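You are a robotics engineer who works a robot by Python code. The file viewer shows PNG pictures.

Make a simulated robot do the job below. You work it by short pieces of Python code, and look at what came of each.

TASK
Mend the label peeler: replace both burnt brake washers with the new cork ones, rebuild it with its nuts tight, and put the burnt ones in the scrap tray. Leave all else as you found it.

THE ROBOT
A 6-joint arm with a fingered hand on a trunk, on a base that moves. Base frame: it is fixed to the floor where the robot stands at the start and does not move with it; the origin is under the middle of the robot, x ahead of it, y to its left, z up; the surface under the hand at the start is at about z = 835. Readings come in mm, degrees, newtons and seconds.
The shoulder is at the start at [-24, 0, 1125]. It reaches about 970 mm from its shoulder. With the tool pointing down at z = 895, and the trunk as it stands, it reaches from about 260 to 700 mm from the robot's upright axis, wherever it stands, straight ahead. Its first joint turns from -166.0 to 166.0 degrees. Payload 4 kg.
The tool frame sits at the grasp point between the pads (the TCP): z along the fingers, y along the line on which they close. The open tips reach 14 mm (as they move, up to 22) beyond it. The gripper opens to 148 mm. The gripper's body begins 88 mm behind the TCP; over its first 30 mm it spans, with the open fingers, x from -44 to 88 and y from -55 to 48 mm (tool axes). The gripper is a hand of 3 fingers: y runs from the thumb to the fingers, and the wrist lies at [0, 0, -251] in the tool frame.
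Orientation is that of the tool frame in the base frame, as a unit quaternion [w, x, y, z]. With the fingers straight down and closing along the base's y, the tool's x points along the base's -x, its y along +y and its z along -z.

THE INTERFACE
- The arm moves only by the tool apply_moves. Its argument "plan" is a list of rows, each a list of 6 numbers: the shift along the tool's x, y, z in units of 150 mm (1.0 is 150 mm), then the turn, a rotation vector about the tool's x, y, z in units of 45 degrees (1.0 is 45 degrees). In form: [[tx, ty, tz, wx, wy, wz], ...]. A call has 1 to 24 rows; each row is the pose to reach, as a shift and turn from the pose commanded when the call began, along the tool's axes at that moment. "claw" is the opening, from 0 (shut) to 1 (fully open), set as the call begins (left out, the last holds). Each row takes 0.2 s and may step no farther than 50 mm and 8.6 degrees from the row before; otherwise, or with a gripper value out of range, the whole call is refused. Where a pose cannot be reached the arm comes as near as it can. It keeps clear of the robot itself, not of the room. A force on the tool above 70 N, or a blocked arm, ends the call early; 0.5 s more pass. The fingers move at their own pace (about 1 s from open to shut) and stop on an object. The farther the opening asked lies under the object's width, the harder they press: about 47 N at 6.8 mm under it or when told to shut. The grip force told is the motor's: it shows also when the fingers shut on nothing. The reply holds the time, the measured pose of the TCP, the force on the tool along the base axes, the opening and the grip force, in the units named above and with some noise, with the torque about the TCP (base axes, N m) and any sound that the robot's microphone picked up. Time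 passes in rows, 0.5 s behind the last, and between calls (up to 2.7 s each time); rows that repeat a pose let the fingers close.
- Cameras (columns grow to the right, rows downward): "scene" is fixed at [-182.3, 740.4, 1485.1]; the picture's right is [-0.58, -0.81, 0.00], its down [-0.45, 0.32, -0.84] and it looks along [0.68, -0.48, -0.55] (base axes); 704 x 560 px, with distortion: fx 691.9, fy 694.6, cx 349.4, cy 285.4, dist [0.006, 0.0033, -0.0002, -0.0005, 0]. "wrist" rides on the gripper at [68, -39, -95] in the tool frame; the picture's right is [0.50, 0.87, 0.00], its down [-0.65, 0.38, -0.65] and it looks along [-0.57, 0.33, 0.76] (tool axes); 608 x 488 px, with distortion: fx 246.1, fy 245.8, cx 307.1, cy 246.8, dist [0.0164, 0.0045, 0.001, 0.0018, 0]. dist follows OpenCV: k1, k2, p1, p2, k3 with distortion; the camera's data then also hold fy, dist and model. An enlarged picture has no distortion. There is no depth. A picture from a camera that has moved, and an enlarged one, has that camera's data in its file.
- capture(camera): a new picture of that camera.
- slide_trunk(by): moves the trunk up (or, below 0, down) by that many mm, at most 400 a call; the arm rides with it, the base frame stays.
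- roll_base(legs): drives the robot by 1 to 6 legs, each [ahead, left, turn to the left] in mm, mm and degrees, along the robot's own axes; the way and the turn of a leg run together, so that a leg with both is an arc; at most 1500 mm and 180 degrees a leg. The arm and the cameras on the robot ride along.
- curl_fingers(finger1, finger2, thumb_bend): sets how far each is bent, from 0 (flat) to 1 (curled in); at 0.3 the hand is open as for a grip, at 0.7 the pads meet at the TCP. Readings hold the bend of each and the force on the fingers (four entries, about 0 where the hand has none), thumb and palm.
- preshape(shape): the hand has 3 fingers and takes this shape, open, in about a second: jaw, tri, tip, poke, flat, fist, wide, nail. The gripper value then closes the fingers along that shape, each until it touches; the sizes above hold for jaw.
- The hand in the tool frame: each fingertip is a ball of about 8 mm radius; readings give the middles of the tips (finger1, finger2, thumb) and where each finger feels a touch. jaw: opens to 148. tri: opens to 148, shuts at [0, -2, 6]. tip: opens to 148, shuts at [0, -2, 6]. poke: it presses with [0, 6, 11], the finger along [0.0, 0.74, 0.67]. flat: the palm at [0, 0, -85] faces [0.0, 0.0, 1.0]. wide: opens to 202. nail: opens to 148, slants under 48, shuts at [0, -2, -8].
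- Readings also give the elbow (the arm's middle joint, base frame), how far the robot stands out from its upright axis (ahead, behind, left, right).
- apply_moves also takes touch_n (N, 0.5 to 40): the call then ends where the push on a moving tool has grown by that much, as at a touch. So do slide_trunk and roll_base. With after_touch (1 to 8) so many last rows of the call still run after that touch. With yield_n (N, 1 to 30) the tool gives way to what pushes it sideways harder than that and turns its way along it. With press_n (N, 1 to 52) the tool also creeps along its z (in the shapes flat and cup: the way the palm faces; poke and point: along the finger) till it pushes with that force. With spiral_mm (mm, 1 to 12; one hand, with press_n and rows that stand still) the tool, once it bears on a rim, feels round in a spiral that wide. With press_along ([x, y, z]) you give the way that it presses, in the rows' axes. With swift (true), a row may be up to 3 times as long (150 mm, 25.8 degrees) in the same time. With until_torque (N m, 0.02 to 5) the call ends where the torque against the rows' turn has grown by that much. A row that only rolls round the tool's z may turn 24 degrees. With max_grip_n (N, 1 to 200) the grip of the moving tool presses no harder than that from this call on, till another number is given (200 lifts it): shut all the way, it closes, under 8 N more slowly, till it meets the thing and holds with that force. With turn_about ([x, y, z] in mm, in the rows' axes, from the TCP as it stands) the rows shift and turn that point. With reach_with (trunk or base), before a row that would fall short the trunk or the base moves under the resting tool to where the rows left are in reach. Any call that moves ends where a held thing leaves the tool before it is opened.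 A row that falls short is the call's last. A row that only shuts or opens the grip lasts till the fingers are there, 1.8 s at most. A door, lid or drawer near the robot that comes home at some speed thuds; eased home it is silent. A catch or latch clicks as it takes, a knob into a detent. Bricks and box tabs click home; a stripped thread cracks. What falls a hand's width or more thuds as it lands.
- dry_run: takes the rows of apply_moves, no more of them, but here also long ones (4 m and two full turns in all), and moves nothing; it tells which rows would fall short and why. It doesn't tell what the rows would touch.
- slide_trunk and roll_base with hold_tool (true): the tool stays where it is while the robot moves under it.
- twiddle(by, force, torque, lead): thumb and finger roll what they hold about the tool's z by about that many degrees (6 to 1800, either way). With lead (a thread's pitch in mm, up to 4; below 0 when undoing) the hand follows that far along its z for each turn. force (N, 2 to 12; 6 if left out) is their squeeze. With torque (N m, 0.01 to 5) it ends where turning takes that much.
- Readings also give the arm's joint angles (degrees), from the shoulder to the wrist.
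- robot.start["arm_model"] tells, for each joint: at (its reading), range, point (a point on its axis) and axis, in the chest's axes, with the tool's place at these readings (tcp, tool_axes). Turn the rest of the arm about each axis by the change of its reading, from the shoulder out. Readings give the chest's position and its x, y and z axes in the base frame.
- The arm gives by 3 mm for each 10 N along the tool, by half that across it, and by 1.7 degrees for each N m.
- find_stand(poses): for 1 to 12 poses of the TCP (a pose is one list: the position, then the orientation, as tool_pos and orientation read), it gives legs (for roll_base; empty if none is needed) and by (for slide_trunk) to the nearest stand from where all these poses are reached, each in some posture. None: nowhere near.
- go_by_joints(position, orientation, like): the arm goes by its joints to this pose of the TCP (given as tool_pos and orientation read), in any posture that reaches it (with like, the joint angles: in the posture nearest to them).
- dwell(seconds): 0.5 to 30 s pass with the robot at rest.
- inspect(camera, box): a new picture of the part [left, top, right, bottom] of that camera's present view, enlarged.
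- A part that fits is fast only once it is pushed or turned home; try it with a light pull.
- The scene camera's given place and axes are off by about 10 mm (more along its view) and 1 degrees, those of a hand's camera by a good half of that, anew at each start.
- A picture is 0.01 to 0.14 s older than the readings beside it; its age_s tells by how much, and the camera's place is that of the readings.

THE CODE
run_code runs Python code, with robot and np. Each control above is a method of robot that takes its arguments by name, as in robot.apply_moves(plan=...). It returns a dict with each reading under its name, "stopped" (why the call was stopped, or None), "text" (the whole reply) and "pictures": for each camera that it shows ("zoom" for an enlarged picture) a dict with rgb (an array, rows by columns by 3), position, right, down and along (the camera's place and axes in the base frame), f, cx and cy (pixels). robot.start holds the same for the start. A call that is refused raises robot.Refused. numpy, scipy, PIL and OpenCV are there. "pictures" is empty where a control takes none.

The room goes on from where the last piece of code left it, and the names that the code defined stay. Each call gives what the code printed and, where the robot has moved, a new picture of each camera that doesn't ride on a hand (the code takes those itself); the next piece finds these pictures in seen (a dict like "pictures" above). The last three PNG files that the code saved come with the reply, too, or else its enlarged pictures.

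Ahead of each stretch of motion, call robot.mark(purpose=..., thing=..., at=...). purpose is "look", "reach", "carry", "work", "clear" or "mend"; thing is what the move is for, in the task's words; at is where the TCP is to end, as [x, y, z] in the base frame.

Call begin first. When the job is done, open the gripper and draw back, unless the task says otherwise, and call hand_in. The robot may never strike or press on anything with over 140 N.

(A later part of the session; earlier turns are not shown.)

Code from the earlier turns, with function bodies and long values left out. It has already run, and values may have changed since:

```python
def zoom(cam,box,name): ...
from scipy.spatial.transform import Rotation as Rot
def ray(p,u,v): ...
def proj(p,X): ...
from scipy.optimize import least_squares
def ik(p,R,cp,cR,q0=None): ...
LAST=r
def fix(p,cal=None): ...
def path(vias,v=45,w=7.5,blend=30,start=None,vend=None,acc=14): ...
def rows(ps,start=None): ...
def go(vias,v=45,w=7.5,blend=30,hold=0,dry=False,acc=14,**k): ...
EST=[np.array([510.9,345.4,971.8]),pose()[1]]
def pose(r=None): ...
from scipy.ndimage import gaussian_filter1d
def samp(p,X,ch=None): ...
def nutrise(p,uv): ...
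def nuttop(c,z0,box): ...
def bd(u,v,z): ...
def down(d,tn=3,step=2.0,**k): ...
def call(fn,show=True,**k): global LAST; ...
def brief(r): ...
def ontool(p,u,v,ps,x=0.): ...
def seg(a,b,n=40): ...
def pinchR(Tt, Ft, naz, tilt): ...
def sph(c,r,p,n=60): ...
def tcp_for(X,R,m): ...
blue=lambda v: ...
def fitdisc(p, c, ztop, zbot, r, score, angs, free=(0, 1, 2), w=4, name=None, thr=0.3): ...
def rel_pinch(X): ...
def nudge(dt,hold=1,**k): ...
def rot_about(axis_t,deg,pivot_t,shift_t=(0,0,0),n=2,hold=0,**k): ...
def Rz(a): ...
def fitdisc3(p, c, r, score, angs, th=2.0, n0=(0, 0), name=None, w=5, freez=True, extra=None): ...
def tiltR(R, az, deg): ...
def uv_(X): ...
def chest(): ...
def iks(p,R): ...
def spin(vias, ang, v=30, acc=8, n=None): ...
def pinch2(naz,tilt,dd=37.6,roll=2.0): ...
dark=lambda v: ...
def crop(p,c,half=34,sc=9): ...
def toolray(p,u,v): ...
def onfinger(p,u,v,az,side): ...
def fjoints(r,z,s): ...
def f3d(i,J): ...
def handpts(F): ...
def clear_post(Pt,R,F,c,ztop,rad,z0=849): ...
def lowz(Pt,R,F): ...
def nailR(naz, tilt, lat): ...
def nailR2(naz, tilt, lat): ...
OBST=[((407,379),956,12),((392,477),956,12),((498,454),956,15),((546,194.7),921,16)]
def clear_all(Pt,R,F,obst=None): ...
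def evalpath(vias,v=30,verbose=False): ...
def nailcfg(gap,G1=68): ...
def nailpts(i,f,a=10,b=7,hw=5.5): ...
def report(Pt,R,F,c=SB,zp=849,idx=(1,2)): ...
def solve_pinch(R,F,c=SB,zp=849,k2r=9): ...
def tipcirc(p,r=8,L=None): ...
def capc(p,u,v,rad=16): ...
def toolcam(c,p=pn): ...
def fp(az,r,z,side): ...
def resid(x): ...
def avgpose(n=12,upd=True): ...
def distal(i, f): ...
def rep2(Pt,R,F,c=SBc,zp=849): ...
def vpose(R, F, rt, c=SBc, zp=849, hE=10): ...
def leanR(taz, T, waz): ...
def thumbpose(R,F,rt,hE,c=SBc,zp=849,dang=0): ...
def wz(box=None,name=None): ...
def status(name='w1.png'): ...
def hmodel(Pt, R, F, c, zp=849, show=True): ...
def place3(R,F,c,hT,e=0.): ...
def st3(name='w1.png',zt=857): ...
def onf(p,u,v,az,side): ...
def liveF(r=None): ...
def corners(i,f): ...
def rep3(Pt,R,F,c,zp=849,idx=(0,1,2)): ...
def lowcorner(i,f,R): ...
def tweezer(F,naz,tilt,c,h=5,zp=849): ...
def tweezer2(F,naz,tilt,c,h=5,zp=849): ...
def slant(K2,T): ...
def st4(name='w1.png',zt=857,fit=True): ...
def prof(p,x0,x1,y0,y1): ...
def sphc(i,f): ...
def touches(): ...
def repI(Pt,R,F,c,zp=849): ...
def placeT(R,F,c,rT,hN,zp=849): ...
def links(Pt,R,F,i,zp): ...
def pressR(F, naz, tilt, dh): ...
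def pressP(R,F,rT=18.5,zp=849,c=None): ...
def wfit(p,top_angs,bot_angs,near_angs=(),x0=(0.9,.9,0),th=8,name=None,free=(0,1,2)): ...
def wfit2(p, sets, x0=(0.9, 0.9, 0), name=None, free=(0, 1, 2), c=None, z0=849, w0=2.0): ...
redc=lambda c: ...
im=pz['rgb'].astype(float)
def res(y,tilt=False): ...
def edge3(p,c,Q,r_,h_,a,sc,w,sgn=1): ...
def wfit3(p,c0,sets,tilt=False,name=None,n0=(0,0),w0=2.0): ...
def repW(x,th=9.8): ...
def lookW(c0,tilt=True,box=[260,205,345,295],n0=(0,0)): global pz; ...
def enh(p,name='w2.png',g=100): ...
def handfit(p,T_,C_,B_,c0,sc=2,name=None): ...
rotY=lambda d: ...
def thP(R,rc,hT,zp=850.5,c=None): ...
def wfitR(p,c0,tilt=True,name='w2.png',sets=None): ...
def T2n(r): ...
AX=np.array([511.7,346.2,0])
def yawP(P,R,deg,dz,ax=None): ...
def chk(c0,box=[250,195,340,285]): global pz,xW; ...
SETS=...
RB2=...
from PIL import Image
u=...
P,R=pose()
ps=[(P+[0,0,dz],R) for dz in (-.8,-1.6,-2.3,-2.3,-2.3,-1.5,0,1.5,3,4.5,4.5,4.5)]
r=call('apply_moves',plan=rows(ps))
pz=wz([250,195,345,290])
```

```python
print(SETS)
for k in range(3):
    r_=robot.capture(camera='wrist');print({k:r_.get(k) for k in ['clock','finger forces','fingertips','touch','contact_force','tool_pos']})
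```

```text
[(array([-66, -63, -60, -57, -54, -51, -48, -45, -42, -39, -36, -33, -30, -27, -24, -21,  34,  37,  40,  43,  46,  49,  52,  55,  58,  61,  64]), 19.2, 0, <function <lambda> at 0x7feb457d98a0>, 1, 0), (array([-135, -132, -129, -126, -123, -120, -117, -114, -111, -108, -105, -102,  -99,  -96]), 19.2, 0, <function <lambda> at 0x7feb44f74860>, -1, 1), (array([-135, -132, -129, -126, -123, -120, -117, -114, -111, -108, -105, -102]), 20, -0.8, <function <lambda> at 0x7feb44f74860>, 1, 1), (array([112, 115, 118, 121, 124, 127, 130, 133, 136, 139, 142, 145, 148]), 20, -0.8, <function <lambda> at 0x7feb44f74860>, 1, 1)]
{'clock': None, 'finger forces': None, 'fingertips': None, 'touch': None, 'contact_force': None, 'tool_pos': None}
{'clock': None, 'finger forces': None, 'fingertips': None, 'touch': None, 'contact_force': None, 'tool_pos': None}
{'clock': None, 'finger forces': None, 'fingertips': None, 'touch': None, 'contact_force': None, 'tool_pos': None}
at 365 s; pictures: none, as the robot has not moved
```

```python
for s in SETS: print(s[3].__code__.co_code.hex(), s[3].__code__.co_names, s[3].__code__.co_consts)
def manfit(p,pts,c0,r=19.2,tilt=True):
    f=fix(p);o=f['position'];D=np.array([ray(f,(u+.5)/2-.5,(v+.5)/2-.5)[1] for u,v in pts])
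    def res(x):
        n=Rot.from_rotvec(np.radians([x[3],x[4],0])).as_matrix()[:,2] if tilt else np.array([0,0,1.])
        t=((x[:3]-o)@n)/(D@n);X=o+D*t[:,None]-x[:3];return np.r_[np.linalg.norm(X,axis=1)-r,.003*x[3:]]
    s=least_squares(res,np.r_[c0,0,0]);return s.x,np.abs(s.fun).max()
pts=[(345,545),(335,600),(331,660),(337,720),(357,780),(400,835),(450,857),(620,220),(670,212),(720,220),(770,250),(800,295),(820,370),(818,450),(803,535),(560,845),(620,810),(660,770),(688,695)]
x,e=manfit(pz,pts,[513,346,860]);print(x,e)
x0,e=manfit(pz,pts,[513,346,860],tilt=False);print(x0,e)
f=fix(pz)
for a in range(-180,180,30):
    print(a,(proj(f,x[:3]+19.2*np.array([np.cos(np.radians(a)),np.sin(np.radians(a)),0]))*2).round())
```

```text
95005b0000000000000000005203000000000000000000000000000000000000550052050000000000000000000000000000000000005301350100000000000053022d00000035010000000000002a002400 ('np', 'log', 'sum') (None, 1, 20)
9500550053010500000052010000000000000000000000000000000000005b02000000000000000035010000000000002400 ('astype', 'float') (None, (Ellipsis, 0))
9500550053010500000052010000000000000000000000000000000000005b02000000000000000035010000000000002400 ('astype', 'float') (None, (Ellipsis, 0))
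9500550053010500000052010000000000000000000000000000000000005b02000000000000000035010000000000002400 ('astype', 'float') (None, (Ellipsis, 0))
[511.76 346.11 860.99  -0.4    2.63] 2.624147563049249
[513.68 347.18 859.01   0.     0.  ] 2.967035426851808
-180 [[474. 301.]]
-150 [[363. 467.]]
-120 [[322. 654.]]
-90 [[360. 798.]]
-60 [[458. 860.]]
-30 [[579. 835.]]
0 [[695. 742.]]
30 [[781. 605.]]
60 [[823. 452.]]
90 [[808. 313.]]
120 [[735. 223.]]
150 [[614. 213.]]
at 365 s; pictures: none, as the robot has not moved
```

```python
scR=lambda c:c[...,0].astype(float)
scB=lambda c:c[...,2].astype(float)
scL=lambda c:np.log(c.astype(float).sum(1)+20)
SB=[(np.arange(-135,-85,3),19.2,0,scR,1,0),(np.arange(-135,-90,3),20,-.8,scR,1,1),(np.arange(50,85,3),19.2,0,scB,-1,0),(np.arange(105,146,3),19.2,0,scR,1,0),(np.arange(-38,-24,3),19.2,0,scB,-1,0)]
pts2=pts[:-2]
x,e=manfit(pz,pts2,[513,346,860]);print(x,e)
xx=wfit3(pz,x[:3],SB,tilt=True,name='w2.png',n0=x[3:],w0=.7);print(xx)
xx=wfit3(pz,x[:3],SB,tilt=False,w0=.7);print(xx)
repW(xx[0])
```

```text
[512.5  346.42 860.54  -0.6    0.88] 0.1749621143757203
(array([513.05, 346.77, 859.95,  -0.05,   1.43]), np.float64(0.044), 63)
(array([514.15, 347.4 , 858.88,   0.  ,   0.  ]), np.float64(0.087), 63)
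  f1 T r 45.0 h 42.7 az 118 | corner r 52.1 h 35.4 az 117 | other r 49.1 h 38.0 az 107
  f2 T r 21.1 h 4.9 az 8 | corner r 20.9 h -4.5 az 20 | other r 25.9 h 2.5 az 30
  f3 T r 26.0 h 7.0 az -166 | corner r 19.7 h -0.1 az -175 | other r 26.5 h 4.4 az 172
  touch f2 r 17.2 h 0.3 az 7 from tip [-3.83 -1.   -4.6 ]
  touch f3 r 20.8 h -1.3 az -171 from tip [ 4.66  3.11 -8.37]
at 365 s; pictures: w2.png
```

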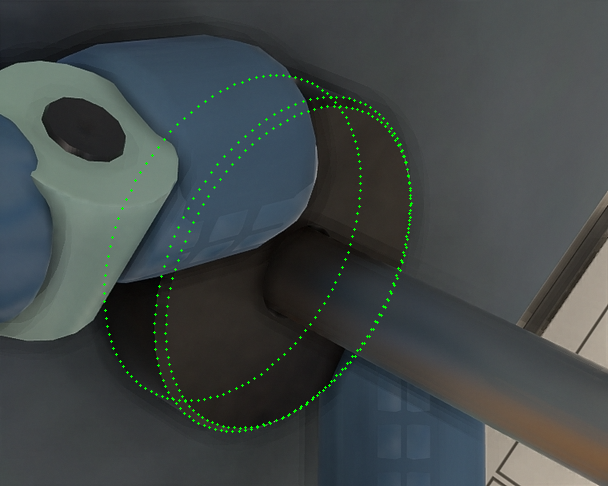

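```python
pzA=pz
P,R=pose()
ps=[(P+[0,0,dz],R) for dz in (.8,1.9,3,4,4,4)]
r=call('apply_moves',plan=rows(ps))
print(r['finger forces'],r['fingertips'],r['touch']);touches()
pz=wz([250,195,345,290]);enh(pz,'w1.png')
```

```text
t 366.4 pos [502.2 352.1 876.9] az 28.7 z [ 143.  733. -666.] F [0.3, -0.7, -0.5] T [0.01, 0.0, 0.03] gap 42.6 grip 0.3 stop stopped in row 4: the held thing left the tool; the commanded pose is now the measured one
   tips [[39.4, 22.1, 5.6], [-27.1, 14.6, 8.7], [0.4, -19.8, -6.0]] bend [0.5, 0.57, 0.56] ff [0.0, 0.1, 0.0, 0.1, 0.1, 0.0] q [19.0, 43.4, 0.0, 102.4, 70.1, 55.5, -107.7]
   est [502.2 352.1 876.9] innov None
Traceback (most recent call last):
  File "code242", line 5, in <module>
    print(r['finger forces'],r['fingertips'],r['touch']);touches()
                                             ~^^^^^^^^^
KeyError: 'touch'
at 366 s; pictures: scene
```

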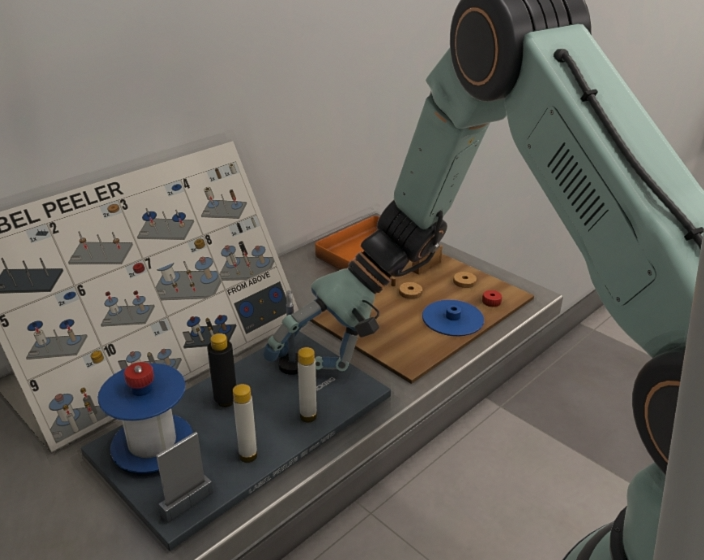

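```python
print(EST[0])
pz=wz([250,195,345,290]);enh(pz,'w1.png')
for c0 in ([513,346.5,859],[512.5,346.5,860],[514,347,858]):
    print(wfit3(pz,c0,SB,tilt=False,name='w2.png',w0=1.5))
# spindle direction / shadow check
A=pzA['rgb'].astype(float);B=pz['rgb'].astype(float)
print(pzA['position'],pz['position'],pzA['raw'],pz['raw'])
```

```text
[502.2 352.1 876.9]
(array([511.2 , 346.56, 859.61,   0.  ,   0.  ]), np.float64(0.055), 63)
(array([511.2 , 346.56, 859.6 ,   0.  ,   0.  ]), np.float64(0.054), 63)
(array([511.2 , 346.56, 859.61,   0.  ,   0.  ]), np.float64(0.057), 63)
[415.89 305.43 946.62] [414.18 305.24 949.2 ] [416.  306.5 944.3] [415.5 306.  949. ]
at 366 s; pictures: w1.png, w2.png
```

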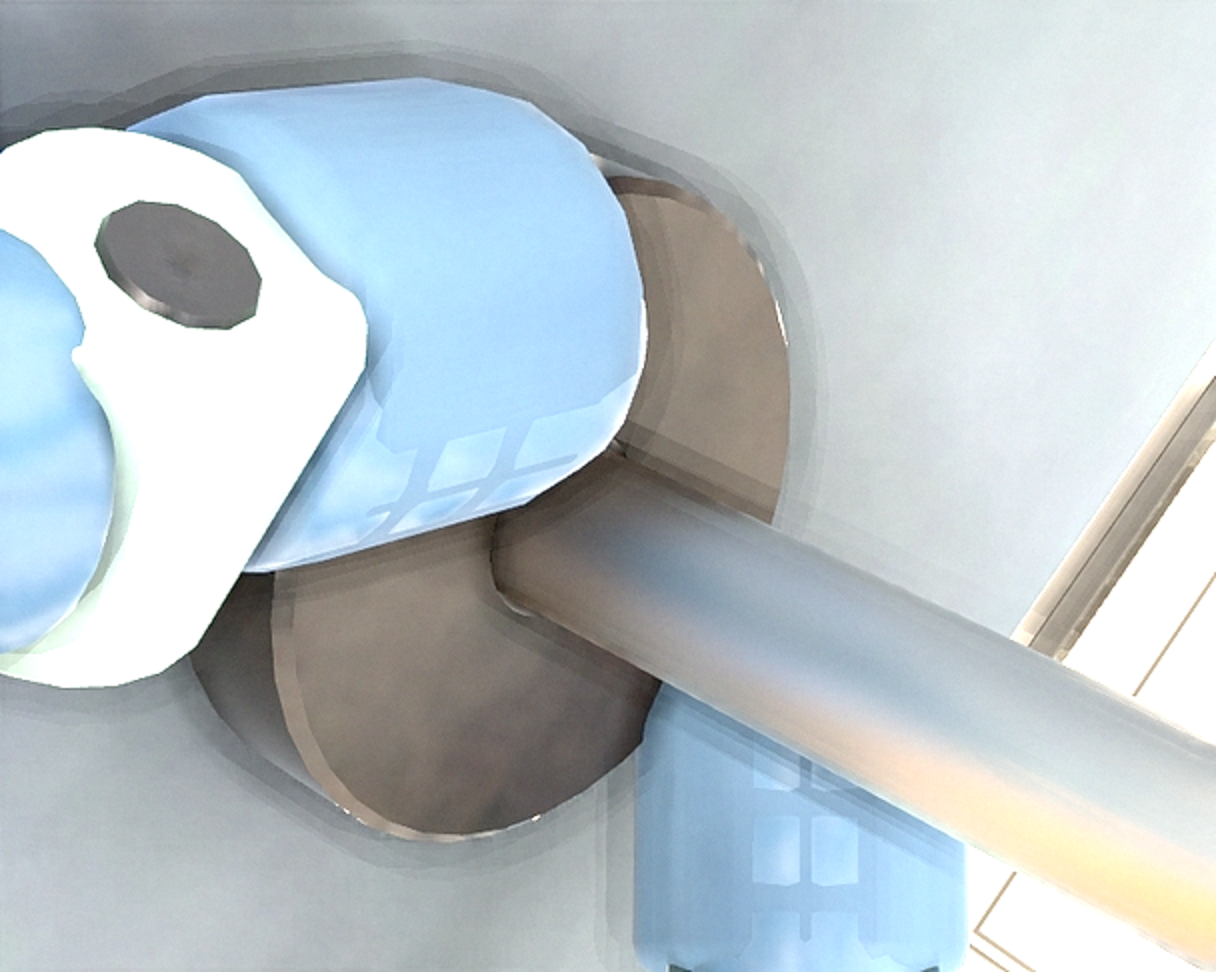

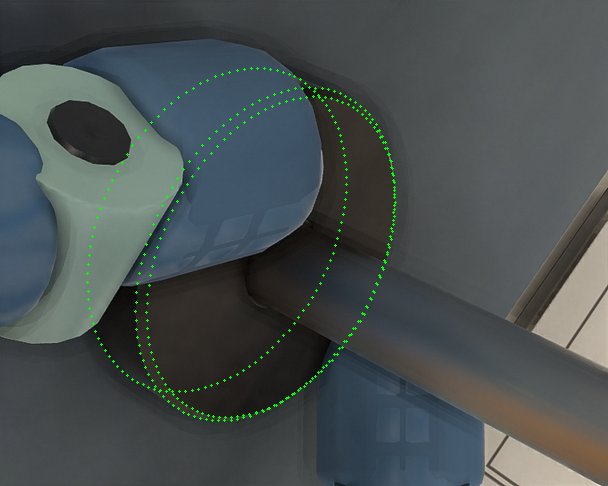

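```python
import linecache,re
ks=sorted([k for k in linecache.cache if re.match(r'code\d+',k)],key=lambda s:int(s[4:]))
print(len(ks),ks[:3],ks[-3:])
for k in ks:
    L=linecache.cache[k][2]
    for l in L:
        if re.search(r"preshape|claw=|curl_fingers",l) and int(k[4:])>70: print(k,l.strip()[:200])
```

```text
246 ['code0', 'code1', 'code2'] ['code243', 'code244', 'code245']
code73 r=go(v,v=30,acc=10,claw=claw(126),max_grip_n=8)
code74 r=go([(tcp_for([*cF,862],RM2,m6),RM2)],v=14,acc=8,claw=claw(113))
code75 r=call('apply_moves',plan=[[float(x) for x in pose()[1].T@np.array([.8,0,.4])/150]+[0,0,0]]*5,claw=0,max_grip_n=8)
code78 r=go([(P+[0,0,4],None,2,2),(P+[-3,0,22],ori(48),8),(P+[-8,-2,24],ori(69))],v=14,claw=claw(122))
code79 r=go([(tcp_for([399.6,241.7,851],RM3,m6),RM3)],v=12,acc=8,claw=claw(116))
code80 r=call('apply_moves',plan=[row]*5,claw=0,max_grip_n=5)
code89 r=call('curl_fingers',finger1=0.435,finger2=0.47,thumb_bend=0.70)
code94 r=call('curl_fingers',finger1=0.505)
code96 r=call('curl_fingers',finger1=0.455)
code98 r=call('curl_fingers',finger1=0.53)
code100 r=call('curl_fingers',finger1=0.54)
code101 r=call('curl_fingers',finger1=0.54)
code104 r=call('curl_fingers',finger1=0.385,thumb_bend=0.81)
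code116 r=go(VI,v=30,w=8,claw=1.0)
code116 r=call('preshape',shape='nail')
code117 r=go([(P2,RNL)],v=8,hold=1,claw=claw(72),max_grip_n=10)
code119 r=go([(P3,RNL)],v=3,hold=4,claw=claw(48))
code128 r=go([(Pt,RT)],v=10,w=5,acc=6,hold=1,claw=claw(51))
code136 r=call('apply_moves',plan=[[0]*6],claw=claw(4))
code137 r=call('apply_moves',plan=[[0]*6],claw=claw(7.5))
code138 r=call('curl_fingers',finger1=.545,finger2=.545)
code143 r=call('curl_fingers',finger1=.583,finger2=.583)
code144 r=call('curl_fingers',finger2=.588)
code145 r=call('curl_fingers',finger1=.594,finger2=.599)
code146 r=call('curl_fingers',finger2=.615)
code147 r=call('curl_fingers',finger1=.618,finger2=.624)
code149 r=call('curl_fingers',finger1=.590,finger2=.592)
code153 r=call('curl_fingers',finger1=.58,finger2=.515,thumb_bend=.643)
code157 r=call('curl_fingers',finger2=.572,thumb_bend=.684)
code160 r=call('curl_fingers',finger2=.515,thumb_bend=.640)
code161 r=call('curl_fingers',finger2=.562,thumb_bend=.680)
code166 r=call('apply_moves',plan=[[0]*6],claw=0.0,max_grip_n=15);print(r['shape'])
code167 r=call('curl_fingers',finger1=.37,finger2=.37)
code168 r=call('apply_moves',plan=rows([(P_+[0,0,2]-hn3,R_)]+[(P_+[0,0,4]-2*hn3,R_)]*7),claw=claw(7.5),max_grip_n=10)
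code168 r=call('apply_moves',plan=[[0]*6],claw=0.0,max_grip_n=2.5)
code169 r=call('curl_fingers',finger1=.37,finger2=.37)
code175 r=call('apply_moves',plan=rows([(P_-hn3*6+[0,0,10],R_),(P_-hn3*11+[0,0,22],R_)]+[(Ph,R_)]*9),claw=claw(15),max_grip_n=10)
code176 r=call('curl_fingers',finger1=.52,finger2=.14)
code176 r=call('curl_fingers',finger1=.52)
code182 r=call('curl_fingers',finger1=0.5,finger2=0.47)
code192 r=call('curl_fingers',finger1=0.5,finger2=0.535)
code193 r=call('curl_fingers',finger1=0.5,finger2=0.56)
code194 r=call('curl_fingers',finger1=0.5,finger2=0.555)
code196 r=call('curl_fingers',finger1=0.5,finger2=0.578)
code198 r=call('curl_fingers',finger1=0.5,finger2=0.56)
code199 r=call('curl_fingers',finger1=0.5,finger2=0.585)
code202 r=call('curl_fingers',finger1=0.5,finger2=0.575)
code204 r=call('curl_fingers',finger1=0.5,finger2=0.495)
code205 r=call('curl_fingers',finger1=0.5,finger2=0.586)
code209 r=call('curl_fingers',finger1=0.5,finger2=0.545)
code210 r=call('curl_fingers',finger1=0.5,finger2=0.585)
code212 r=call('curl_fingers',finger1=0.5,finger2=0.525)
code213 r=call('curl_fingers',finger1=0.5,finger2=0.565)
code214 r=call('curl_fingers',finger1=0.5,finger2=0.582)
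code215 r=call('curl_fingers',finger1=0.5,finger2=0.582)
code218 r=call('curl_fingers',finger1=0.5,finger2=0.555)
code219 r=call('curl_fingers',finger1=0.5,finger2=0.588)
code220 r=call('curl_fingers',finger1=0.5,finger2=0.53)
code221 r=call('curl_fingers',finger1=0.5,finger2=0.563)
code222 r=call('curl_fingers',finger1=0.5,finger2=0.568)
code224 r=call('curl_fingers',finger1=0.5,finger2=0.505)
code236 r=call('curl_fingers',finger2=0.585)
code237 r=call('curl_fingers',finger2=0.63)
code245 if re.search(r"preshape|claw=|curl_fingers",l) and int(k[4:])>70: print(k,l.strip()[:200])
at 366 s; pictures: none, as the robot has not moved
```

```python
def tipgeo(i,f):
    T,E,K,ax,do,et=distal(i,f)
    V=[T+a*ax+b*do+k*w*et for a,b,w in ((8.2,3.3,5),(.8,8.4,5.1)) for k in (-1,1)]
    return T,np.array(V),K
def gam(taz,T_,r2,waz=95,hcl=1.0,rW=20,r3=None):
    R=leanR(taz,T_,waz)
    def geo(r3):
        F=[nailcfg(2*(min(r2,r3)-8)),nailcfg(2*(r2-8)),nailcfg(2*(r3-8))]
        G=[tipgeo(i,F[i]) for i in (1,2)];W=[(R@g[0],g[1]@R.T,R@g[2]) for g in G]
        u=W[0][0]-W[1][0];u[2]=0;u/=np.linalg.norm(u)
        for _ in range(3):
            c2=W[0][1][np.argmin(W[0][1]@u)];c3=W[1][1][np.argmax(W[1][1]@u)];d=c2-c3;d[2]=0;u=d/np.linalg.norm(d)
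        return F,W,c2,c3,np.linalg.norm(d),u
    from scipy.optimize import brentq
    if r2 is None: pass
    r3=brentq(lambda r:geo(r)[4]-2*rW,9,44)
    F,W,c2,c3,_,u=geo(r3)
    low=min(min(w[1][:,2].min(),w[2][2]-9.5) for w in W)
    m=(c2+c3)/2;Pt=np.r_[AX[:2]-m[:2],850.3+hcl-low]
    hs=[(Pt+c)[2]-850.3 for c in (c2,c3)]
    bg=[np.hypot(max(np.linalg.norm((Pt+w[0])[:2]-AX[:2])-19.6,0),max((Pt+w[0])[2]-859,0))-7.5 for w in W]
    cl=[clear_post(Pt,R,[nailcfg(g),F[1],F[2]],AX[:2],976.3,4.6) for g in (0,20,44,56)]
    return dict(R=R,P=Pt,F=F,r3=r3,hs=hs,bg=bg,f1=[c['f1'] for c in cl],f2=cl[0]['f2'],palm=cl[0]['palm'],lz=lowz(Pt,R,F),u=np.degrees(np.arctan2(u[1],u[0])))
for r2 in (31,33,35,37):
  for T_ in (32,36,40):
    for taz in (36,42,48,54):
        g=gam(taz,T_,r2);print(r2,T_,taz,'r3 %.1f'%g['r3'],'h',np.round(g['hs'],1),'ballgap',np.round(g['bg'],1),'f1',g['f1'],'f2',g['f2'],'palm',g['palm'],'low',g['lz']['f2'],g['lz']['f3'])
```

```text
31 32 36 r3 30.7 h [5.9 3.8] ballgap [0.8 0.3] f1 [-9.2, -9.0, -8.9, -8.8] f2 13.3 palm -6.0 low 855.4 852.5
31 32 42 r3 30.9 h [8.6 4.2] ballgap [2.6 0.7] f1 [-3.8, -3.6, -3.4, -3.4] f2 12.8 palm -6.0 low 858.4 852.3
31 32 48 r3 31.3 h [11.2  4.5] ballgap [4.8 1. ] f1 [1.6, 1.9, 1.9, 1.9] f2 12.4 palm -6.0 low 861.4 851.5
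31 32 54 r3 31.8 h [14.4  5.4] ballgap [7.8 1.4] f1 [5.9, 7.1, 7.1, 7.1] f2 11.9 palm -6.0 low 864.9 851.3
31 36 36 r3 30.7 h [6.5 4.1] ballgap [1.1 0.4] f1 [-9.0, -8.9, -8.8, -8.7] f2 13.3 palm -5.0 low 855.8 852.2
31 36 42 r3 31.0 h [9.4 4.5] ballgap [3.2 0.8] f1 [-3.2, -3.0, -2.8, -2.7] f2 12.8 palm -5.0 low 859.2 851.3
31 36 48 r3 31.4 h [13.4  5.9] ballgap [6.7 1.4] f1 [2.4, 2.8, 3.1, 3.2] f2 12.3 palm -4.7 low 863.4 851.3
31 36 54 r3 32.1 h [17.2  6.9] ballgap [10.4  2. ] f1 [4.7, 8.4, 8.9, 8.9] f2 11.8 palm -4.0 low 867.6 851.3
31 40 36 r3 30.7 h [7.1 4.5] ballgap [1.4 0.5] f1 [-8.4, -8.5, -8.4, -8.4] f2 13.3 palm 2.3 low 856.2 851.3
31 40 42 r3 31.0 h [11.4  6. ] ballgap [4.7 1.3] f1 [-2.6, -2.3, -2.0, -1.9] f2 12.8 palm 2.5 low 861.0 851.3
31 40 48 r3 31.6 h [15.7  7.4] ballgap [8.7 2. ] f1 [2.8, 3.7, 4.2, 4.4] f2 12.2 palm 2.7 low 865.7 851.3
31 40 54 r3 32.3 h [19.7  7.8] ballgap [12.7  2.3] f1 [3.5, 9.5, 10.3, 10.5] f2 11.7 palm 3.2 low 870.0 851.3
33 32 36 r3 27.7 h [2.9 3.8] ballgap [-0.9  0.3] f1 [-6.8, -6.7, -6.6, -6.6] f2 12.7 palm -6.0 low 852.8 852.5
33 32 42 r3 27.7 h [5.5 4.2] ballgap [0.2 0.6] f1 [-1.3, -1.1, -1.0, -0.9] f2 12.2 palm -6.0 low 855.7 852.3
33 32 48 r3 27.9 h [8.  4.5] ballgap [2.2 0.9] f1 [4.2, 4.4, 4.6, 4.6] f2 11.7 palm -6.0 low 858.6 851.5
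33 32 54 r3 28.2 h [11.2  5.4] ballgap [5.  1.4] f1 [6.0, 9.8, 9.9, 9.9] f2 11.2 palm -6.0 low 862.0 851.3
33 36 36 r3 27.7 h [3.3 4.1] ballgap [-0.8  0.4] f1 [-6.4, -6.4, -6.3, -6.3] f2 12.7 palm -4.4 low 853.2 852.2
33 36 42 r3 27.7 h [6.2 4.5] ballgap [0.7 0.7] f1 [-0.6, -0.4, -0.2, -0.1] f2 12.2 palm -3.7 low 856.4 851.3
33 36 48 r3 28.0 h [10.   5.9] ballgap [3.8 1.4] f1 [4.2, 5.4, 5.8, 5.8] f2 11.6 palm -2.8 low 860.6 851.3
33 36 54 r3 28.4 h [13.8  7.1] ballgap [7.4 2. ] f1 [5.0, 11.1, 11.6, 11.7] f2 11.1 palm -2.3 low 864.6 851.3
33 40 36 r3 27.7 h [3.8 4.5] ballgap [-0.6  0.5] f1 [-6.1, -5.9, -5.8, -5.8] f2 12.7 palm 3.1 low 853.5 851.3
33 40 42 r3 27.8 h [8. 6.] ballgap [2.  1.2] f1 [-0.1, 0.3, 0.6, 0.7] f2 12.2 palm 3.7 low 858.1 851.3
33 40 48 r3 28.1 h [12.3  7.4] ballgap [5.7 2. ] f1 [3.1, 6.4, 6.9, 7.1] f2 11.6 palm 4.4 low 862.7 851.3
33 40 54 r3 28.6 h [16.5  8.8] ballgap [9.8 2.7] f1 [4.0, 11.9, 13.1, 13.2] f2 11.0 palm 5.1 low 867.2 851.3
35 32 36 r3 23.7 h [1.  6.9] ballgap [-2.5  1.5] f1 [-3.5, -3.5, -3.4, -3.4] f2 11.3 palm -6.0 low 851.9 855.6
35 32 42 r3 23.4 h [1.  4.7] ballgap [-3.   0.7] f1 [2.2, 2.3, 2.4, 2.4] f2 10.8 palm -6.0 low 852.1 852.9
35 32 48 r3 23.2 h [2.9 4.5] ballgap [-2.2  0.9] f1 [5.9, 7.9, 8.1, 8.1] f2 10.2 palm -6.0 low 854.2 851.5
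35 32 54 r3 23.2 h [5.9 5.4] ballgap [0.1 1.3] f1 [6.7, 13.4, 13.6, 13.7] f2 9.7 palm -6.0 low 857.4 851.3
35 36 36 r3 23.7 h [1.  6.8] ballgap [-2.6  1.4] f1 [-3.1, -3.0, -3.0, -2.9] f2 11.3 palm -2.4 low 851.7 855.0
35 36 42 r3 23.4 h [1.1 4.5] ballgap [-3.   0.7] f1 [2.8, 3.1, 3.3, 3.4] f2 10.7 palm -1.6 low 852.1 851.3
35 36 48 r3 23.2 h [4.7 5.9] ballgap [-0.9  1.3] f1 [4.9, 9.1, 9.4, 9.5] f2 10.2 palm -0.5 low 856.0 851.3
35 36 54 r3 23.2 h [8.4 7.1] ballgap [2.3 1.9] f1 [5.9, 13.7, 15.3, 15.4] f2 9.6 palm 0.9 low 859.8 851.3
35 40 36 r3 23.7 h [1.3 7. ] ballgap [-2.5  1.5] f1 [-3.0, -2.5, -2.4, -2.4] f2 11.3 palm 4.9 low 851.9 853.9
35 40 42 r3 23.3 h [2.8 6. ] ballgap [-2.2  1.2] f1 [2.8, 3.9, 4.3, 4.3] f2 10.7 palm 5.9 low 853.6 851.3
35 40 48 r3 23.2 h [6.8 7.4] ballgap [0.8 1.9] f1 [3.9, 10.2, 10.7, 10.8] f2 10.1 palm 6.9 low 857.9 851.3
35 40 54 r3 23.2 h [10.8  8.8] ballgap [4.5 2.6] f1 [5.1, 12.5, 16.9, 17.1] f2 9.5 palm 8.1 low 862.1 851.3
37 32 36 r3 19.6 h [ 1.  11.6] ballgap [-3.7  4.7] f1 [-0.1, -0.1, -0.0, -0.0] f2 9.8 palm -6.0 low 852.5 860.3
37 32 42 r3 18.9 h [1.  9.6] ballgap [-4.   3.2] f1 [5.8, 5.9, 6.0, 6.0] f2 9.2 palm -6.0 low 852.6 857.8
37 32 48 r3 18.4 h [1.  7.6] ballgap [-4.4  2. ] f1 [7.2, 11.7, 11.8, 11.9] f2 8.7 palm -5.1 low 852.8 854.6
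37 32 54 r3 17.9 h [1.  5.6] ballgap [-4.6  1.2] f1 [8.3, 15.8, 17.5, 17.5] f2 8.1 palm -3.2 low 852.8 851.5
37 36 36 r3 19.6 h [ 1.  11.6] ballgap [-3.7  4.7] f1 [0.1, 0.5, 0.6, 0.6] f2 9.8 palm -0.9 low 852.4 859.8
37 36 42 r3 18.9 h [1.  9.4] ballgap [-4.1  3. ] f1 [5.3, 6.7, 7.0, 7.0] f2 9.2 palm 0.8 low 852.6 856.2
37 36 48 r3 18.3 h [1.  7.2] ballgap [-4.4  1.8] f1 [6.5, 12.8, 13.2, 13.3] f2 8.6 palm 2.4 low 852.7 852.7
37 36 54 r3 17.8 h [3.1 7.1] ballgap [-2.9  1.8] f1 [7.7, 14.8, 19.2, 19.3] f2 8.0 palm 4.0 low 854.8 851.3
37 40 36 r3 19.6 h [ 1.  11.6] ballgap [-3.7  4.5] f1 [0.4, 0.7, 1.1, 1.1] f2 9.8 palm 6.6 low 852.3 858.5
37 40 42 r3 18.8 h [1.  9.3] ballgap [-4.2  2.8] f1 [4.4, 7.4, 7.9, 8.1] f2 9.2 palm 8.1 low 852.4 854.6
37 40 48 r3 18.2 h [1.6 7.4] ballgap [-4.2  1.8] f1 [5.8, 12.3, 14.6, 14.7] f2 8.6 palm 9.7 low 853.1 851.3
37 40 54 r3 17.8 h [5.3 8.8] ballgap [-0.8  2.5] f1 [7.2, 13.8, 20.9, 21.1] f2 7.9 palm 11.3 low 857.0 851.3
at 366 s; pictures: none, as the robot has not moved
```

```python
pz=wz([250,195,345,290])
x=wfit3(pz,[511.2,346.56,859.6],SB,tilt=False,w0=.8)[0];print(x)
import matplotlib
f=fix(pz)
# brightness down the wall at several azimuths
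for a in (-125,-115,-105,-98,128,135):
    u=np.array([np.cos(np.radians(a)),np.sin(np.radians(a)),0]);hh=np.arange(1.5,-13,-.02)
    X=x[:3]+20*u+np.outer(hh,[0,0,1]);s=samp(pz,X).astype(float)
    g=gaussian_filter1d(np.log(s.sum(1)+20),4,order=1)
    from scipy.signal import find_peaks
    pk,_=find_peaks(abs(g),height=.002);print(a,[(round(hh[k],2),round(g[k]*1000,1)) for k in pk])
u=np.ravel(proj(fix(seen['scene']),np.array([557,18,848])));print(u)
s1=zoom('scene',[int(u[0]-55),int(u[1]-44),int(u[0]+62),int(u[1]+49)],'s1.png')
im=pz['rgb'].astype(float);Image.fromarray(np.clip((im/70)**.9*255,0,255).astype(np.uint8)[230:440,70:280]).resize((1050,1050),Image.BICUBIC).save('w1.png')
```

```text
[511.3  346.6  859.53   0.     0.  ]
Traceback (most recent call last):
  File "code250", line 3, in <module>
    import matplotlib
ModuleNotFoundError: No module named 'matplotlib'
at 366 s; pictures: 728_zoom.png
```

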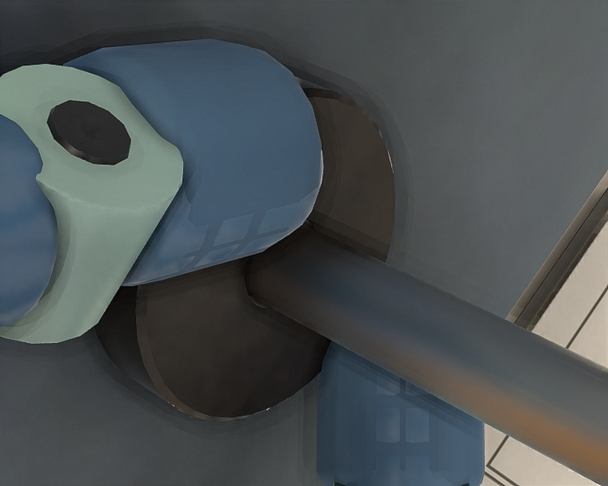

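```python
from scipy.signal import find_peaks
f=fix(pz)
for a in (-125,-118,-111,-105,-98,128,135):
    u=np.array([np.cos(np.radians(a)),np.sin(np.radians(a)),0]);hh=np.arange(1.5,-13,-.02)
    X=x[:3]+20*u+np.outer(hh,[0,0,1]);s=samp(pz,X).astype(float)
    g=gaussian_filter1d(np.log(s.sum(1)+20),4,order=1)
    pk,_=find_peaks(abs(g),height=.003);print(a,[(round(float(hh[k]),2),round(float(g[k]*1000),1)) for k in pk])
u=np.ravel(proj(fix(seen['scene']),np.array([557,18,848])));print(u)
s1=zoom('scene',[int(u[0]-55),int(u[1]-44),int(u[0]+62),int(u[1]+49)],'s1.png')
im=pz['rgb'].astype(float);Image.fromarray(np.clip((im/70)**.9*255,0,255).astype(np.uint8)[230:440,70:280]).resize((1050,1050),Image.BICUBIC).save('w1.png')
```

```text
-125 [(0.92, -16.4), (0.54, 5.5), (0.16, -8.1), (-0.24, 3.0), (-0.84, -36.3), (-1.14, 8.9), (-1.42, -10.2), (-2.24, 5.4), (-2.6, 4.5), (-3.12, -12.2), (-3.44, -20.2), (-3.68, 190.1), (-4.56, 3.4), (-11.58, -3.7), (-12.26, -3.1), (-12.9, -5.1)]
-118 [(0.98, 3.9), (-0.84, -55.6), (-1.14, 4.5), (-2.56, -4.5), (-3.04, -4.1), (-3.68, 5.7), (-3.92, -11.3), (-4.5, 3.2), (-4.7, -8.1), (-5.0, -9.6), (-5.26, 135.7), (-5.78, 4.9), (-12.46, -5.6), (-12.84, -3.9)]
-111 [(1.3, 7.3), (-0.62, 4.6), (-0.98, -42.4), (-1.3, 6.7), (-1.84, -5.1), (-3.54, -3.3), (-3.74, 3.4), (-3.96, -4.9), (-4.2, 3.1), (-4.46, -4.3), (-5.26, -3.0), (-6.56, 3.8), (-6.8, -14.0), (-7.06, 122.0), (-7.6, 4.3)]
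-105 [(1.3, 9.8), (0.24, -3.3), (-0.54, 3.5), (-0.8, -33.0), (-1.6, -3.5), (-2.8, 4.1), (-3.66, -3.4), (-4.26, 4.6), (-5.38, -3.4), (-6.06, -4.1), (-6.92, -4.3), (-7.82, -6.0), (-8.7, -24.4), (-9.0, 132.3)]
-98 [(-0.92, -20.7), (-1.28, 3.9), (-2.82, -3.4), (-5.38, -3.1), (-5.92, -5.0), (-6.68, -4.2), (-7.04, -3.7), (-7.3, -3.6), (-7.66, -6.7), (-8.24, -6.6), (-8.56, -6.2), (-8.96, 23.5), (-9.84, 4.1), (-10.24, -3.5), (-10.8, 3.1), (-11.52, -5.3), (-11.8, 94.8), (-12.14, -3.6)]
128 [(0.86, -4.4), (0.28, -5.0), (-0.12, -8.3), (-0.38, 7.3), (-0.62, -8.0), (-0.88, -3.4), (-1.22, 15.4), (-1.78, 11.5), (-2.02, -9.7), (-2.22, 4.0), (-2.68, -3.5), (-3.44, 5.8), (-3.68, -6.2), (-4.12, -5.1), (-4.36, 4.5), (-4.62, -3.3), (-5.56, 6.9), (-6.04, 11.5), (-6.46, 18.5), (-6.7, -11.2), (-6.94, 13.2), (-7.22, -4.2)]
135 [(1.12, -3.5), (0.58, 5.3), (0.24, -4.2), (-0.02, 5.2), (-0.26, -9.9), (-0.62, 15.2), (-1.06, 5.5), (-3.56, 11.8), (-3.94, 7.3), (-4.48, 3.3)]
[438.3  282.89]
at 366 s; pictures: s1.png, w1.png
```

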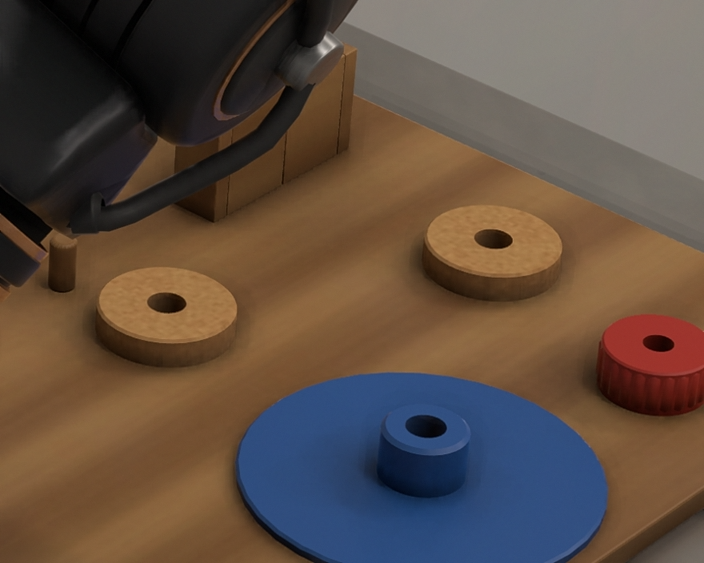

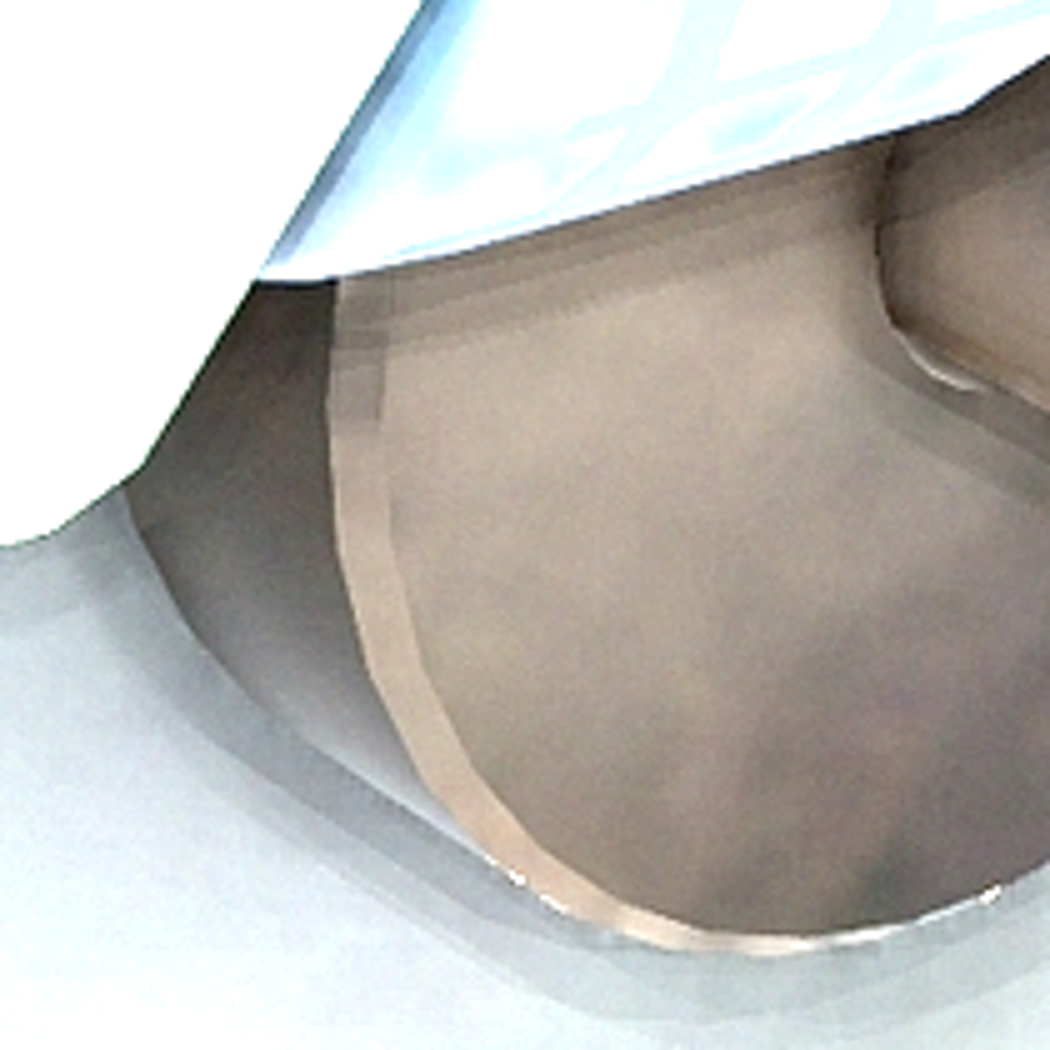

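```python
ZP=849.8;CW=np.array([511.5,346.5])
def lowp(i,f,R):
    T,V,K=tipgeo(i,f);return min((V@R.T)[:,2].min(),(R@K)[2]-9,(R@T)[2]-8)
def padpinch(F,L,naz,c=CW,e=0,hcl=0,dz2=0):
    T2,T3=tipgeo(1,F[1])[0],tipgeo(2,F[2])[0];k=0
    R=pinchR(T2,T3,naz,L)[0]
    for it in range(6):
        d=R@(T2-T3);S=np.linalg.norm(d[:2]);u=np.r_[d[:2]/S,0];n=np.array([-u[1],u[0],0])
        R=Rot.from_rotvec(n*(lowp(1,F[1],R)-lowp(2,F[2],R)-dz2)/S).as_matrix()@R
    m=R@(T2+T3)/2
    P=np.r_[c-m[:2]+e*n[:2],ZP+hcl-min(lowp(1,F[1],R),lowp(2,F[2],R))]
    return P,R,S,u,n
def wristclear(P,R):
    W=np.array([P+R@[0,0,z] for z in np.arange(-130,-330,-10.)])
    return [round(float((np.hypot(np.maximum(np.hypot(*(W[:,:2]-c).T)-r,0),np.maximum(W[:,2]-zt,0))-48).min()),0) for c,zt,r in OBST]
q_=np.array(LAST['joint angles'])
for r3,r2 in ((18,43.3),(21,41),(24,38.5)):
  for L in (48,52,56):
    F=[(45,5.6,31),(r2,7,33),(r3,7,32)]
    P,R,S,u,n=padpinch(F,L,95)
    print(r3,L,P,'S %.1f'%S,'u az %.0f'%np.degrees(np.arctan2(u[1],u[0])),'balls',[round((P+R@tipgeo(i,F[i])[0])[2]-ZP,1) for i in (1,2)],clear_post(P,R,F,CW,976.3,4.6),clear_all(P,R,F),wristclear(P,R),'turn %.0f'%np.degrees(Rot.from_matrix(R@pose()[1].T).magnitude()),ik(P,R,*chest(),q_)[0].round(),lowz(P,R,F)['palm'])
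```

```text
18 48 [497.01 348.32 872.93] S 54.6 u az 5 balls [np.float64(9.4), np.float64(9.2)] {'f1': 12.9, 'f2': 14.2, 'f3': 14.2, 'palm': 27.0, 'cam': 81.2} [53.1, 112.4, 51.2, 19.8] [100.0, 192.0, 139.0, 18.0] turn 12 [ 19.  48.   0.  92.  56.  65. -99.] 896.6
18 52 [497.21 347.36 873.17] S 54.6 u az 5 balls [np.float64(9.2), np.float64(9.4)] {'f1': 13.0, 'f2': 14.2, 'f3': 14.2, 'palm': 34.0, 'cam': 84.3} [54.4, 115.0, 54.0, 12.9] [107.0, 198.0, 146.0, 9.0] turn 13 [  20.   50.    0.   90.   57.   68. -100.] 890.1
18 56 [497.41 346.38 873.3 ] S 54.6 u az 5 balls [np.float64(8.9), np.float64(9.5)] {'f1': 13.0, 'f2': 14.2, 'f3': 14.2, 'palm': 40.9, 'cam': 87.5} [56.1, 117.8, 57.1, 8.3] [112.0, 205.0, 152.0, -1.0] turn 15 [  21.   52.    0.   88.   59.   72. -101.] 883.4
21 48 [499.77 349.42 873.82] S 54.6 u az 5 balls [np.float64(9.4), np.float64(9.1)] {'f1': 7.3, 'f2': 14.2, 'f3': 14.2, 'palm': 25.8, 'cam': 76.0} [58.4, 114.7, 48.8, 19.8] [101.0, 192.0, 138.0, 18.0] turn 12 [ 19.  48.   0.  91.  56.  65. -95.] 897.5
21 52 [499.99 348.39 874.09] S 54.6 u az 5 balls [np.float64(9.1), np.float64(9.3)] {'f1': 7.2, 'f2': 14.2, 'f3': 14.2, 'palm': 32.9, 'cam': 79.2} [59.7, 117.3, 51.8, 12.7] [107.0, 199.0, 145.0, 9.0] turn 13 [ 20.  50.   0.  90.  57.  69. -97.] 891.0
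21 56 [500.2  347.35 874.25] S 54.6 u az 5 balls [np.float64(8.8), np.float64(9.4)] {'f1': 7.0, 'f2': 14.2, 'f3': 14.2, 'palm': 39.9, 'cam': 82.6} [61.3, 120.1, 55.0, 8.0] [113.0, 205.0, 151.0, -1.0] turn 15 [ 21.  52.   0.  88.  59.  72. -98.] 884.3
24 48 [502.75 350.35 874.49] S 54.6 u az 5 balls [np.float64(9.3), np.float64(9.0)] {'f1': 1.4, 'f2': 14.2, 'f3': 14.2, 'palm': 24.8, 'cam': 70.6} [61.6, 117.5, 46.9, 19.6] [102.0, 193.0, 137.0, 18.0] turn 12 [ 18.  48.   0.  91.  56.  65. -92.] 898.2
24 52 [502.97 349.27 874.78] S 54.6 u az 5 balls [np.float64(9.0), np.float64(9.2)] {'f1': 1.2, 'f2': 14.2, 'f3': 14.2, 'palm': 32.1, 'cam': 73.9} [64.3, 120.1, 50.1, 12.3] [109.0, 199.0, 144.0, 8.0] turn 13 [ 20.  50.   0.  89.  57.  69. -93.] 891.7
24 56 [503.2  348.17 874.94] S 54.6 u az 5 balls [np.float64(8.7), np.float64(9.3)] {'f1': 0.8, 'f2': 14.2, 'f3': 14.2, 'palm': 39.2, 'cam': 77.4} [64.3, 123.0, 53.4, 7.6] [114.0, 205.0, 151.0, -2.0] turn 16 [ 21.  52.   0.  87.  59.  73. -94.] 885.0
at 366 s; pictures: none, as the robot has not moved
```

```python
Fg=[(45,5.6,31),(41,7,33),(21,7,32)];Fo=[(45,5.6,31),(43.5,5.6,31),(23.5,6,31)]
PG,RG,S,uG,nG=padpinch(Fg,50,88,e=-1.0);print(PG,uG,nG)
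Ph=PG+[0,0,16]
Fn=[(45,5.6,31),(31,8.7,36),(19.8,-6,42)]
P,R=pose()
for p_,R_ in path([(Ph,RG)],12,6,30,acc=8):
    print(p_,clear_post(p_,R_,Fn,CW,976.3,4.6),[round(p_[2]+lowp(i,Fn[i],R_),1) for i in (1,2)],clear_all(p_,R_,Fn))
print(clear_post(Ph,RG,Fo,CW,976.3,4.6),[round(Ph[2]+lowp(i,Fo[i],RG),1) for i in (1,2)],wristclear(PG,RG),clear_all(PG,RG,Fo))
robot.mark(purpose='mend',thing='burnt washer',at=[float(v) for v in PG])
r=go([(Ph,RG)],v=12,w=6,acc=8,max_grip_n=10)
r=call('curl_fingers',finger2=0.512,thumb_bend=0.615)
pz=wz([250,195,355,300]);enh(pz,'w1.png');wz(None,'w0.png');
```

```text
[500.23 349.31 873.97] [ 1.   -0.03  0.  ] [0.03 1.   0.  ]
[501.62 351.28 880.74] {'f1': 13.3, 'f2': 7.5, 'f3': 13.0, 'palm': 27.3, 'cam': 81.7} [np.float64(860.8), np.float64(864.0)] [48.8, 115.5, 45.3, 33.7]
[500.72 350.01 886.69] {'f1': 9.3, 'f2': 5.9, 'f3': 14.5, 'palm': 29.2, 'cam': 79.4} [np.float64(865.0), np.float64(870.6)] [54.8, 117.1, 47.3, 31.4]
[500.23 349.31 889.97] {'f1': 7.2, 'f2': 4.9, 'f3': 15.3, 'palm': 30.6, 'cam': 78.1} [np.float64(867.4), np.float64(874.4)] [58.6, 118.0, 48.4, 30.3]
{'f1': 7.2, 'f2': 16.7, 'f3': 16.2, 'palm': 30.6, 'cam': 78.1} [np.float64(866.0), np.float64(865.2)] [97.0, 190.0, 141.0, 20.0] [56.5, 118.0, 48.4, 21.3]
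t 367.6 pos [500.6 348.5 889.7] az 26.6 z [  28.  764. -644.] F [-0.1, -0.1, 0.5] T [0.0, 0.0, 0.03] gap 42.6 grip 0.0 stop 
   tips [[39.4, 22.1, 5.6], [-27.1, 14.6, 8.7], [0.4, -19.8, -6.0]] bend [0.5, 0.57, 0.56] ff [0.0, 0.0, 0.0, 0.0, 0.1, 0.0] q [19.7, 45.0, 0.0, 96.3, 61.8, 62.8, -95.4]
   est [500.38 348.99 889.86] innov [ 0.37 -0.81 -0.27]
t 368.9 pos [500.7 348.6 889.7] az 26.7 z [  28.  764. -644.] F [-0.3, 0.7, 0.4] T [-0.04, 0.01, 0.02] gap 44.3 grip 0.1 stop 
   tips [[39.4, 22.1, 5.6], [-35.1, 21.2, 6.2], [-0.3, -23.6, 4.5]] bend [0.5, 0.52, 0.6] ff [0.0, 0.1, 0.1, 0.1, 0.0, 0.0] q [19.7, 45.0, 0.0, 96.3, 61.9, 62.8, -95.5]
   >> mean force: [0.13, -0.06, -0.17]
   est [500.51 348.83 889.8 ] innov [ 0.32 -0.39 -0.16]
at 369 s; pictures: scene, w1.png, w0.png
```

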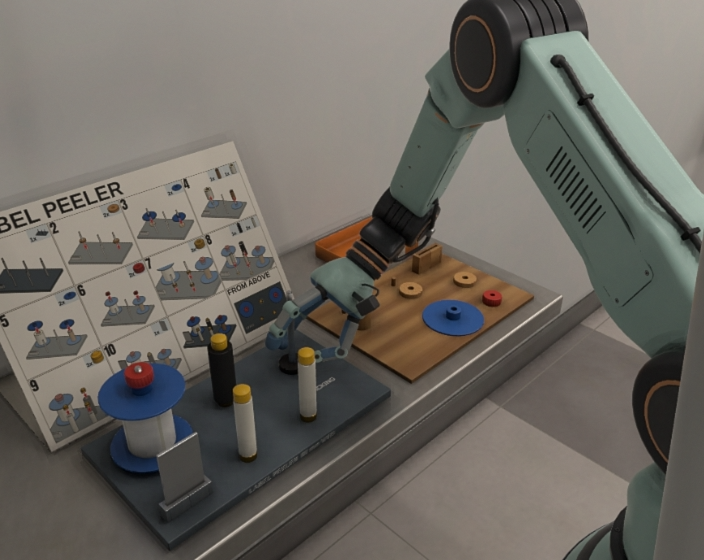

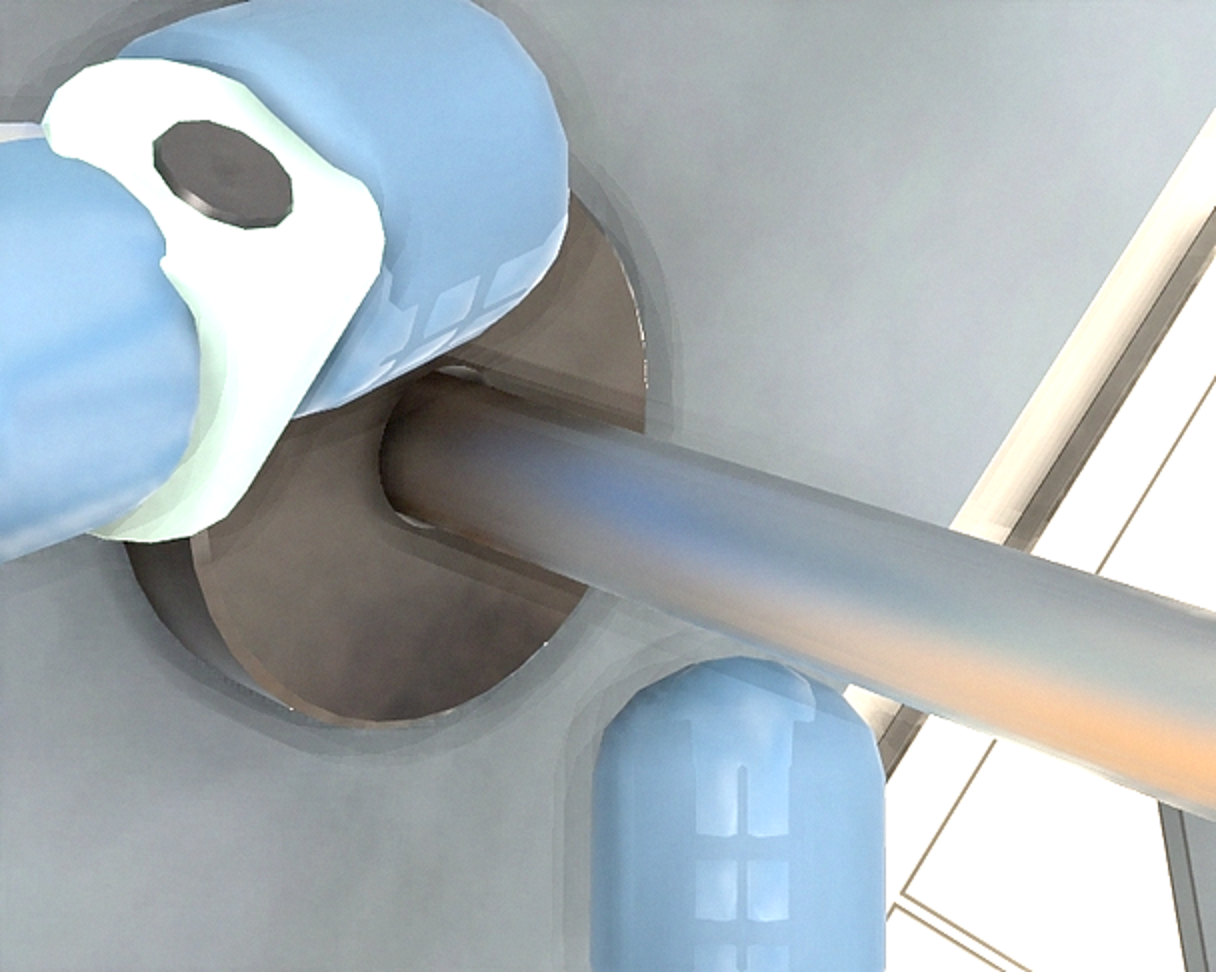

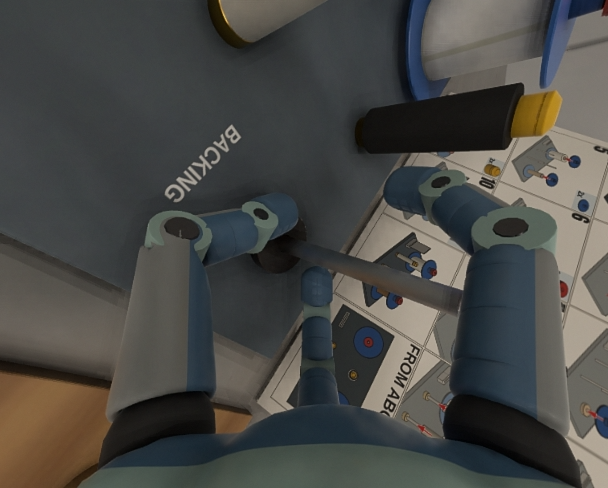

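```python
SC=[(np.arange(-112,-75,3),19.2,0,scR,1,0),(np.arange(-112,-85,3),20,-.8,scR,1,1),(np.arange(48,100,3),19.2,0,scB,-1,0),(np.arange(-45,-2,3),19.2,0,scB,-1,0)]
xs=[wfit3(pz,c0,SC,tilt=False,w0=1.6) for c0 in ([511.5,346.5,859.6],[512.5,346.5,859],[511,346,860])];print(xs)
x=wfit3(pz,min(xs,key=lambda v:v[1])[0][:3],SC,tilt=False,w0=.8,name='w2.png')[0];print(x)
kt=onf(pz,222/2,173/2,270,11.3);print('thumb K2',kt,slant(kt,(23.6,5.5)))
P,R=pose();print([P+R@np.array(t)-x[:3] for t in LAST['fingertips'][1:]])
```

```text
[(array([507.47, 344.38, 863.07,   0.  ,   0.  ]), np.float64(0.08), 55), (array([507.45, 344.37, 863.09,   0.  ,   0.  ]), np.float64(0.08), 55), (array([507.47, 344.38, 863.07,   0.  ,   0.  ]), np.float64(0.082), 55)]
[507.45 344.37 863.09   0.     0.  ]
thumb K2 [ 33.32 -17.01] (np.float64(23.353041827453595), np.float64(24.519247918834917))
[array([31.8 , -0.54, 12.8 ]), array([-24.94,  -1.45,  11.92])]
at 369 s; pictures: w2.png
```

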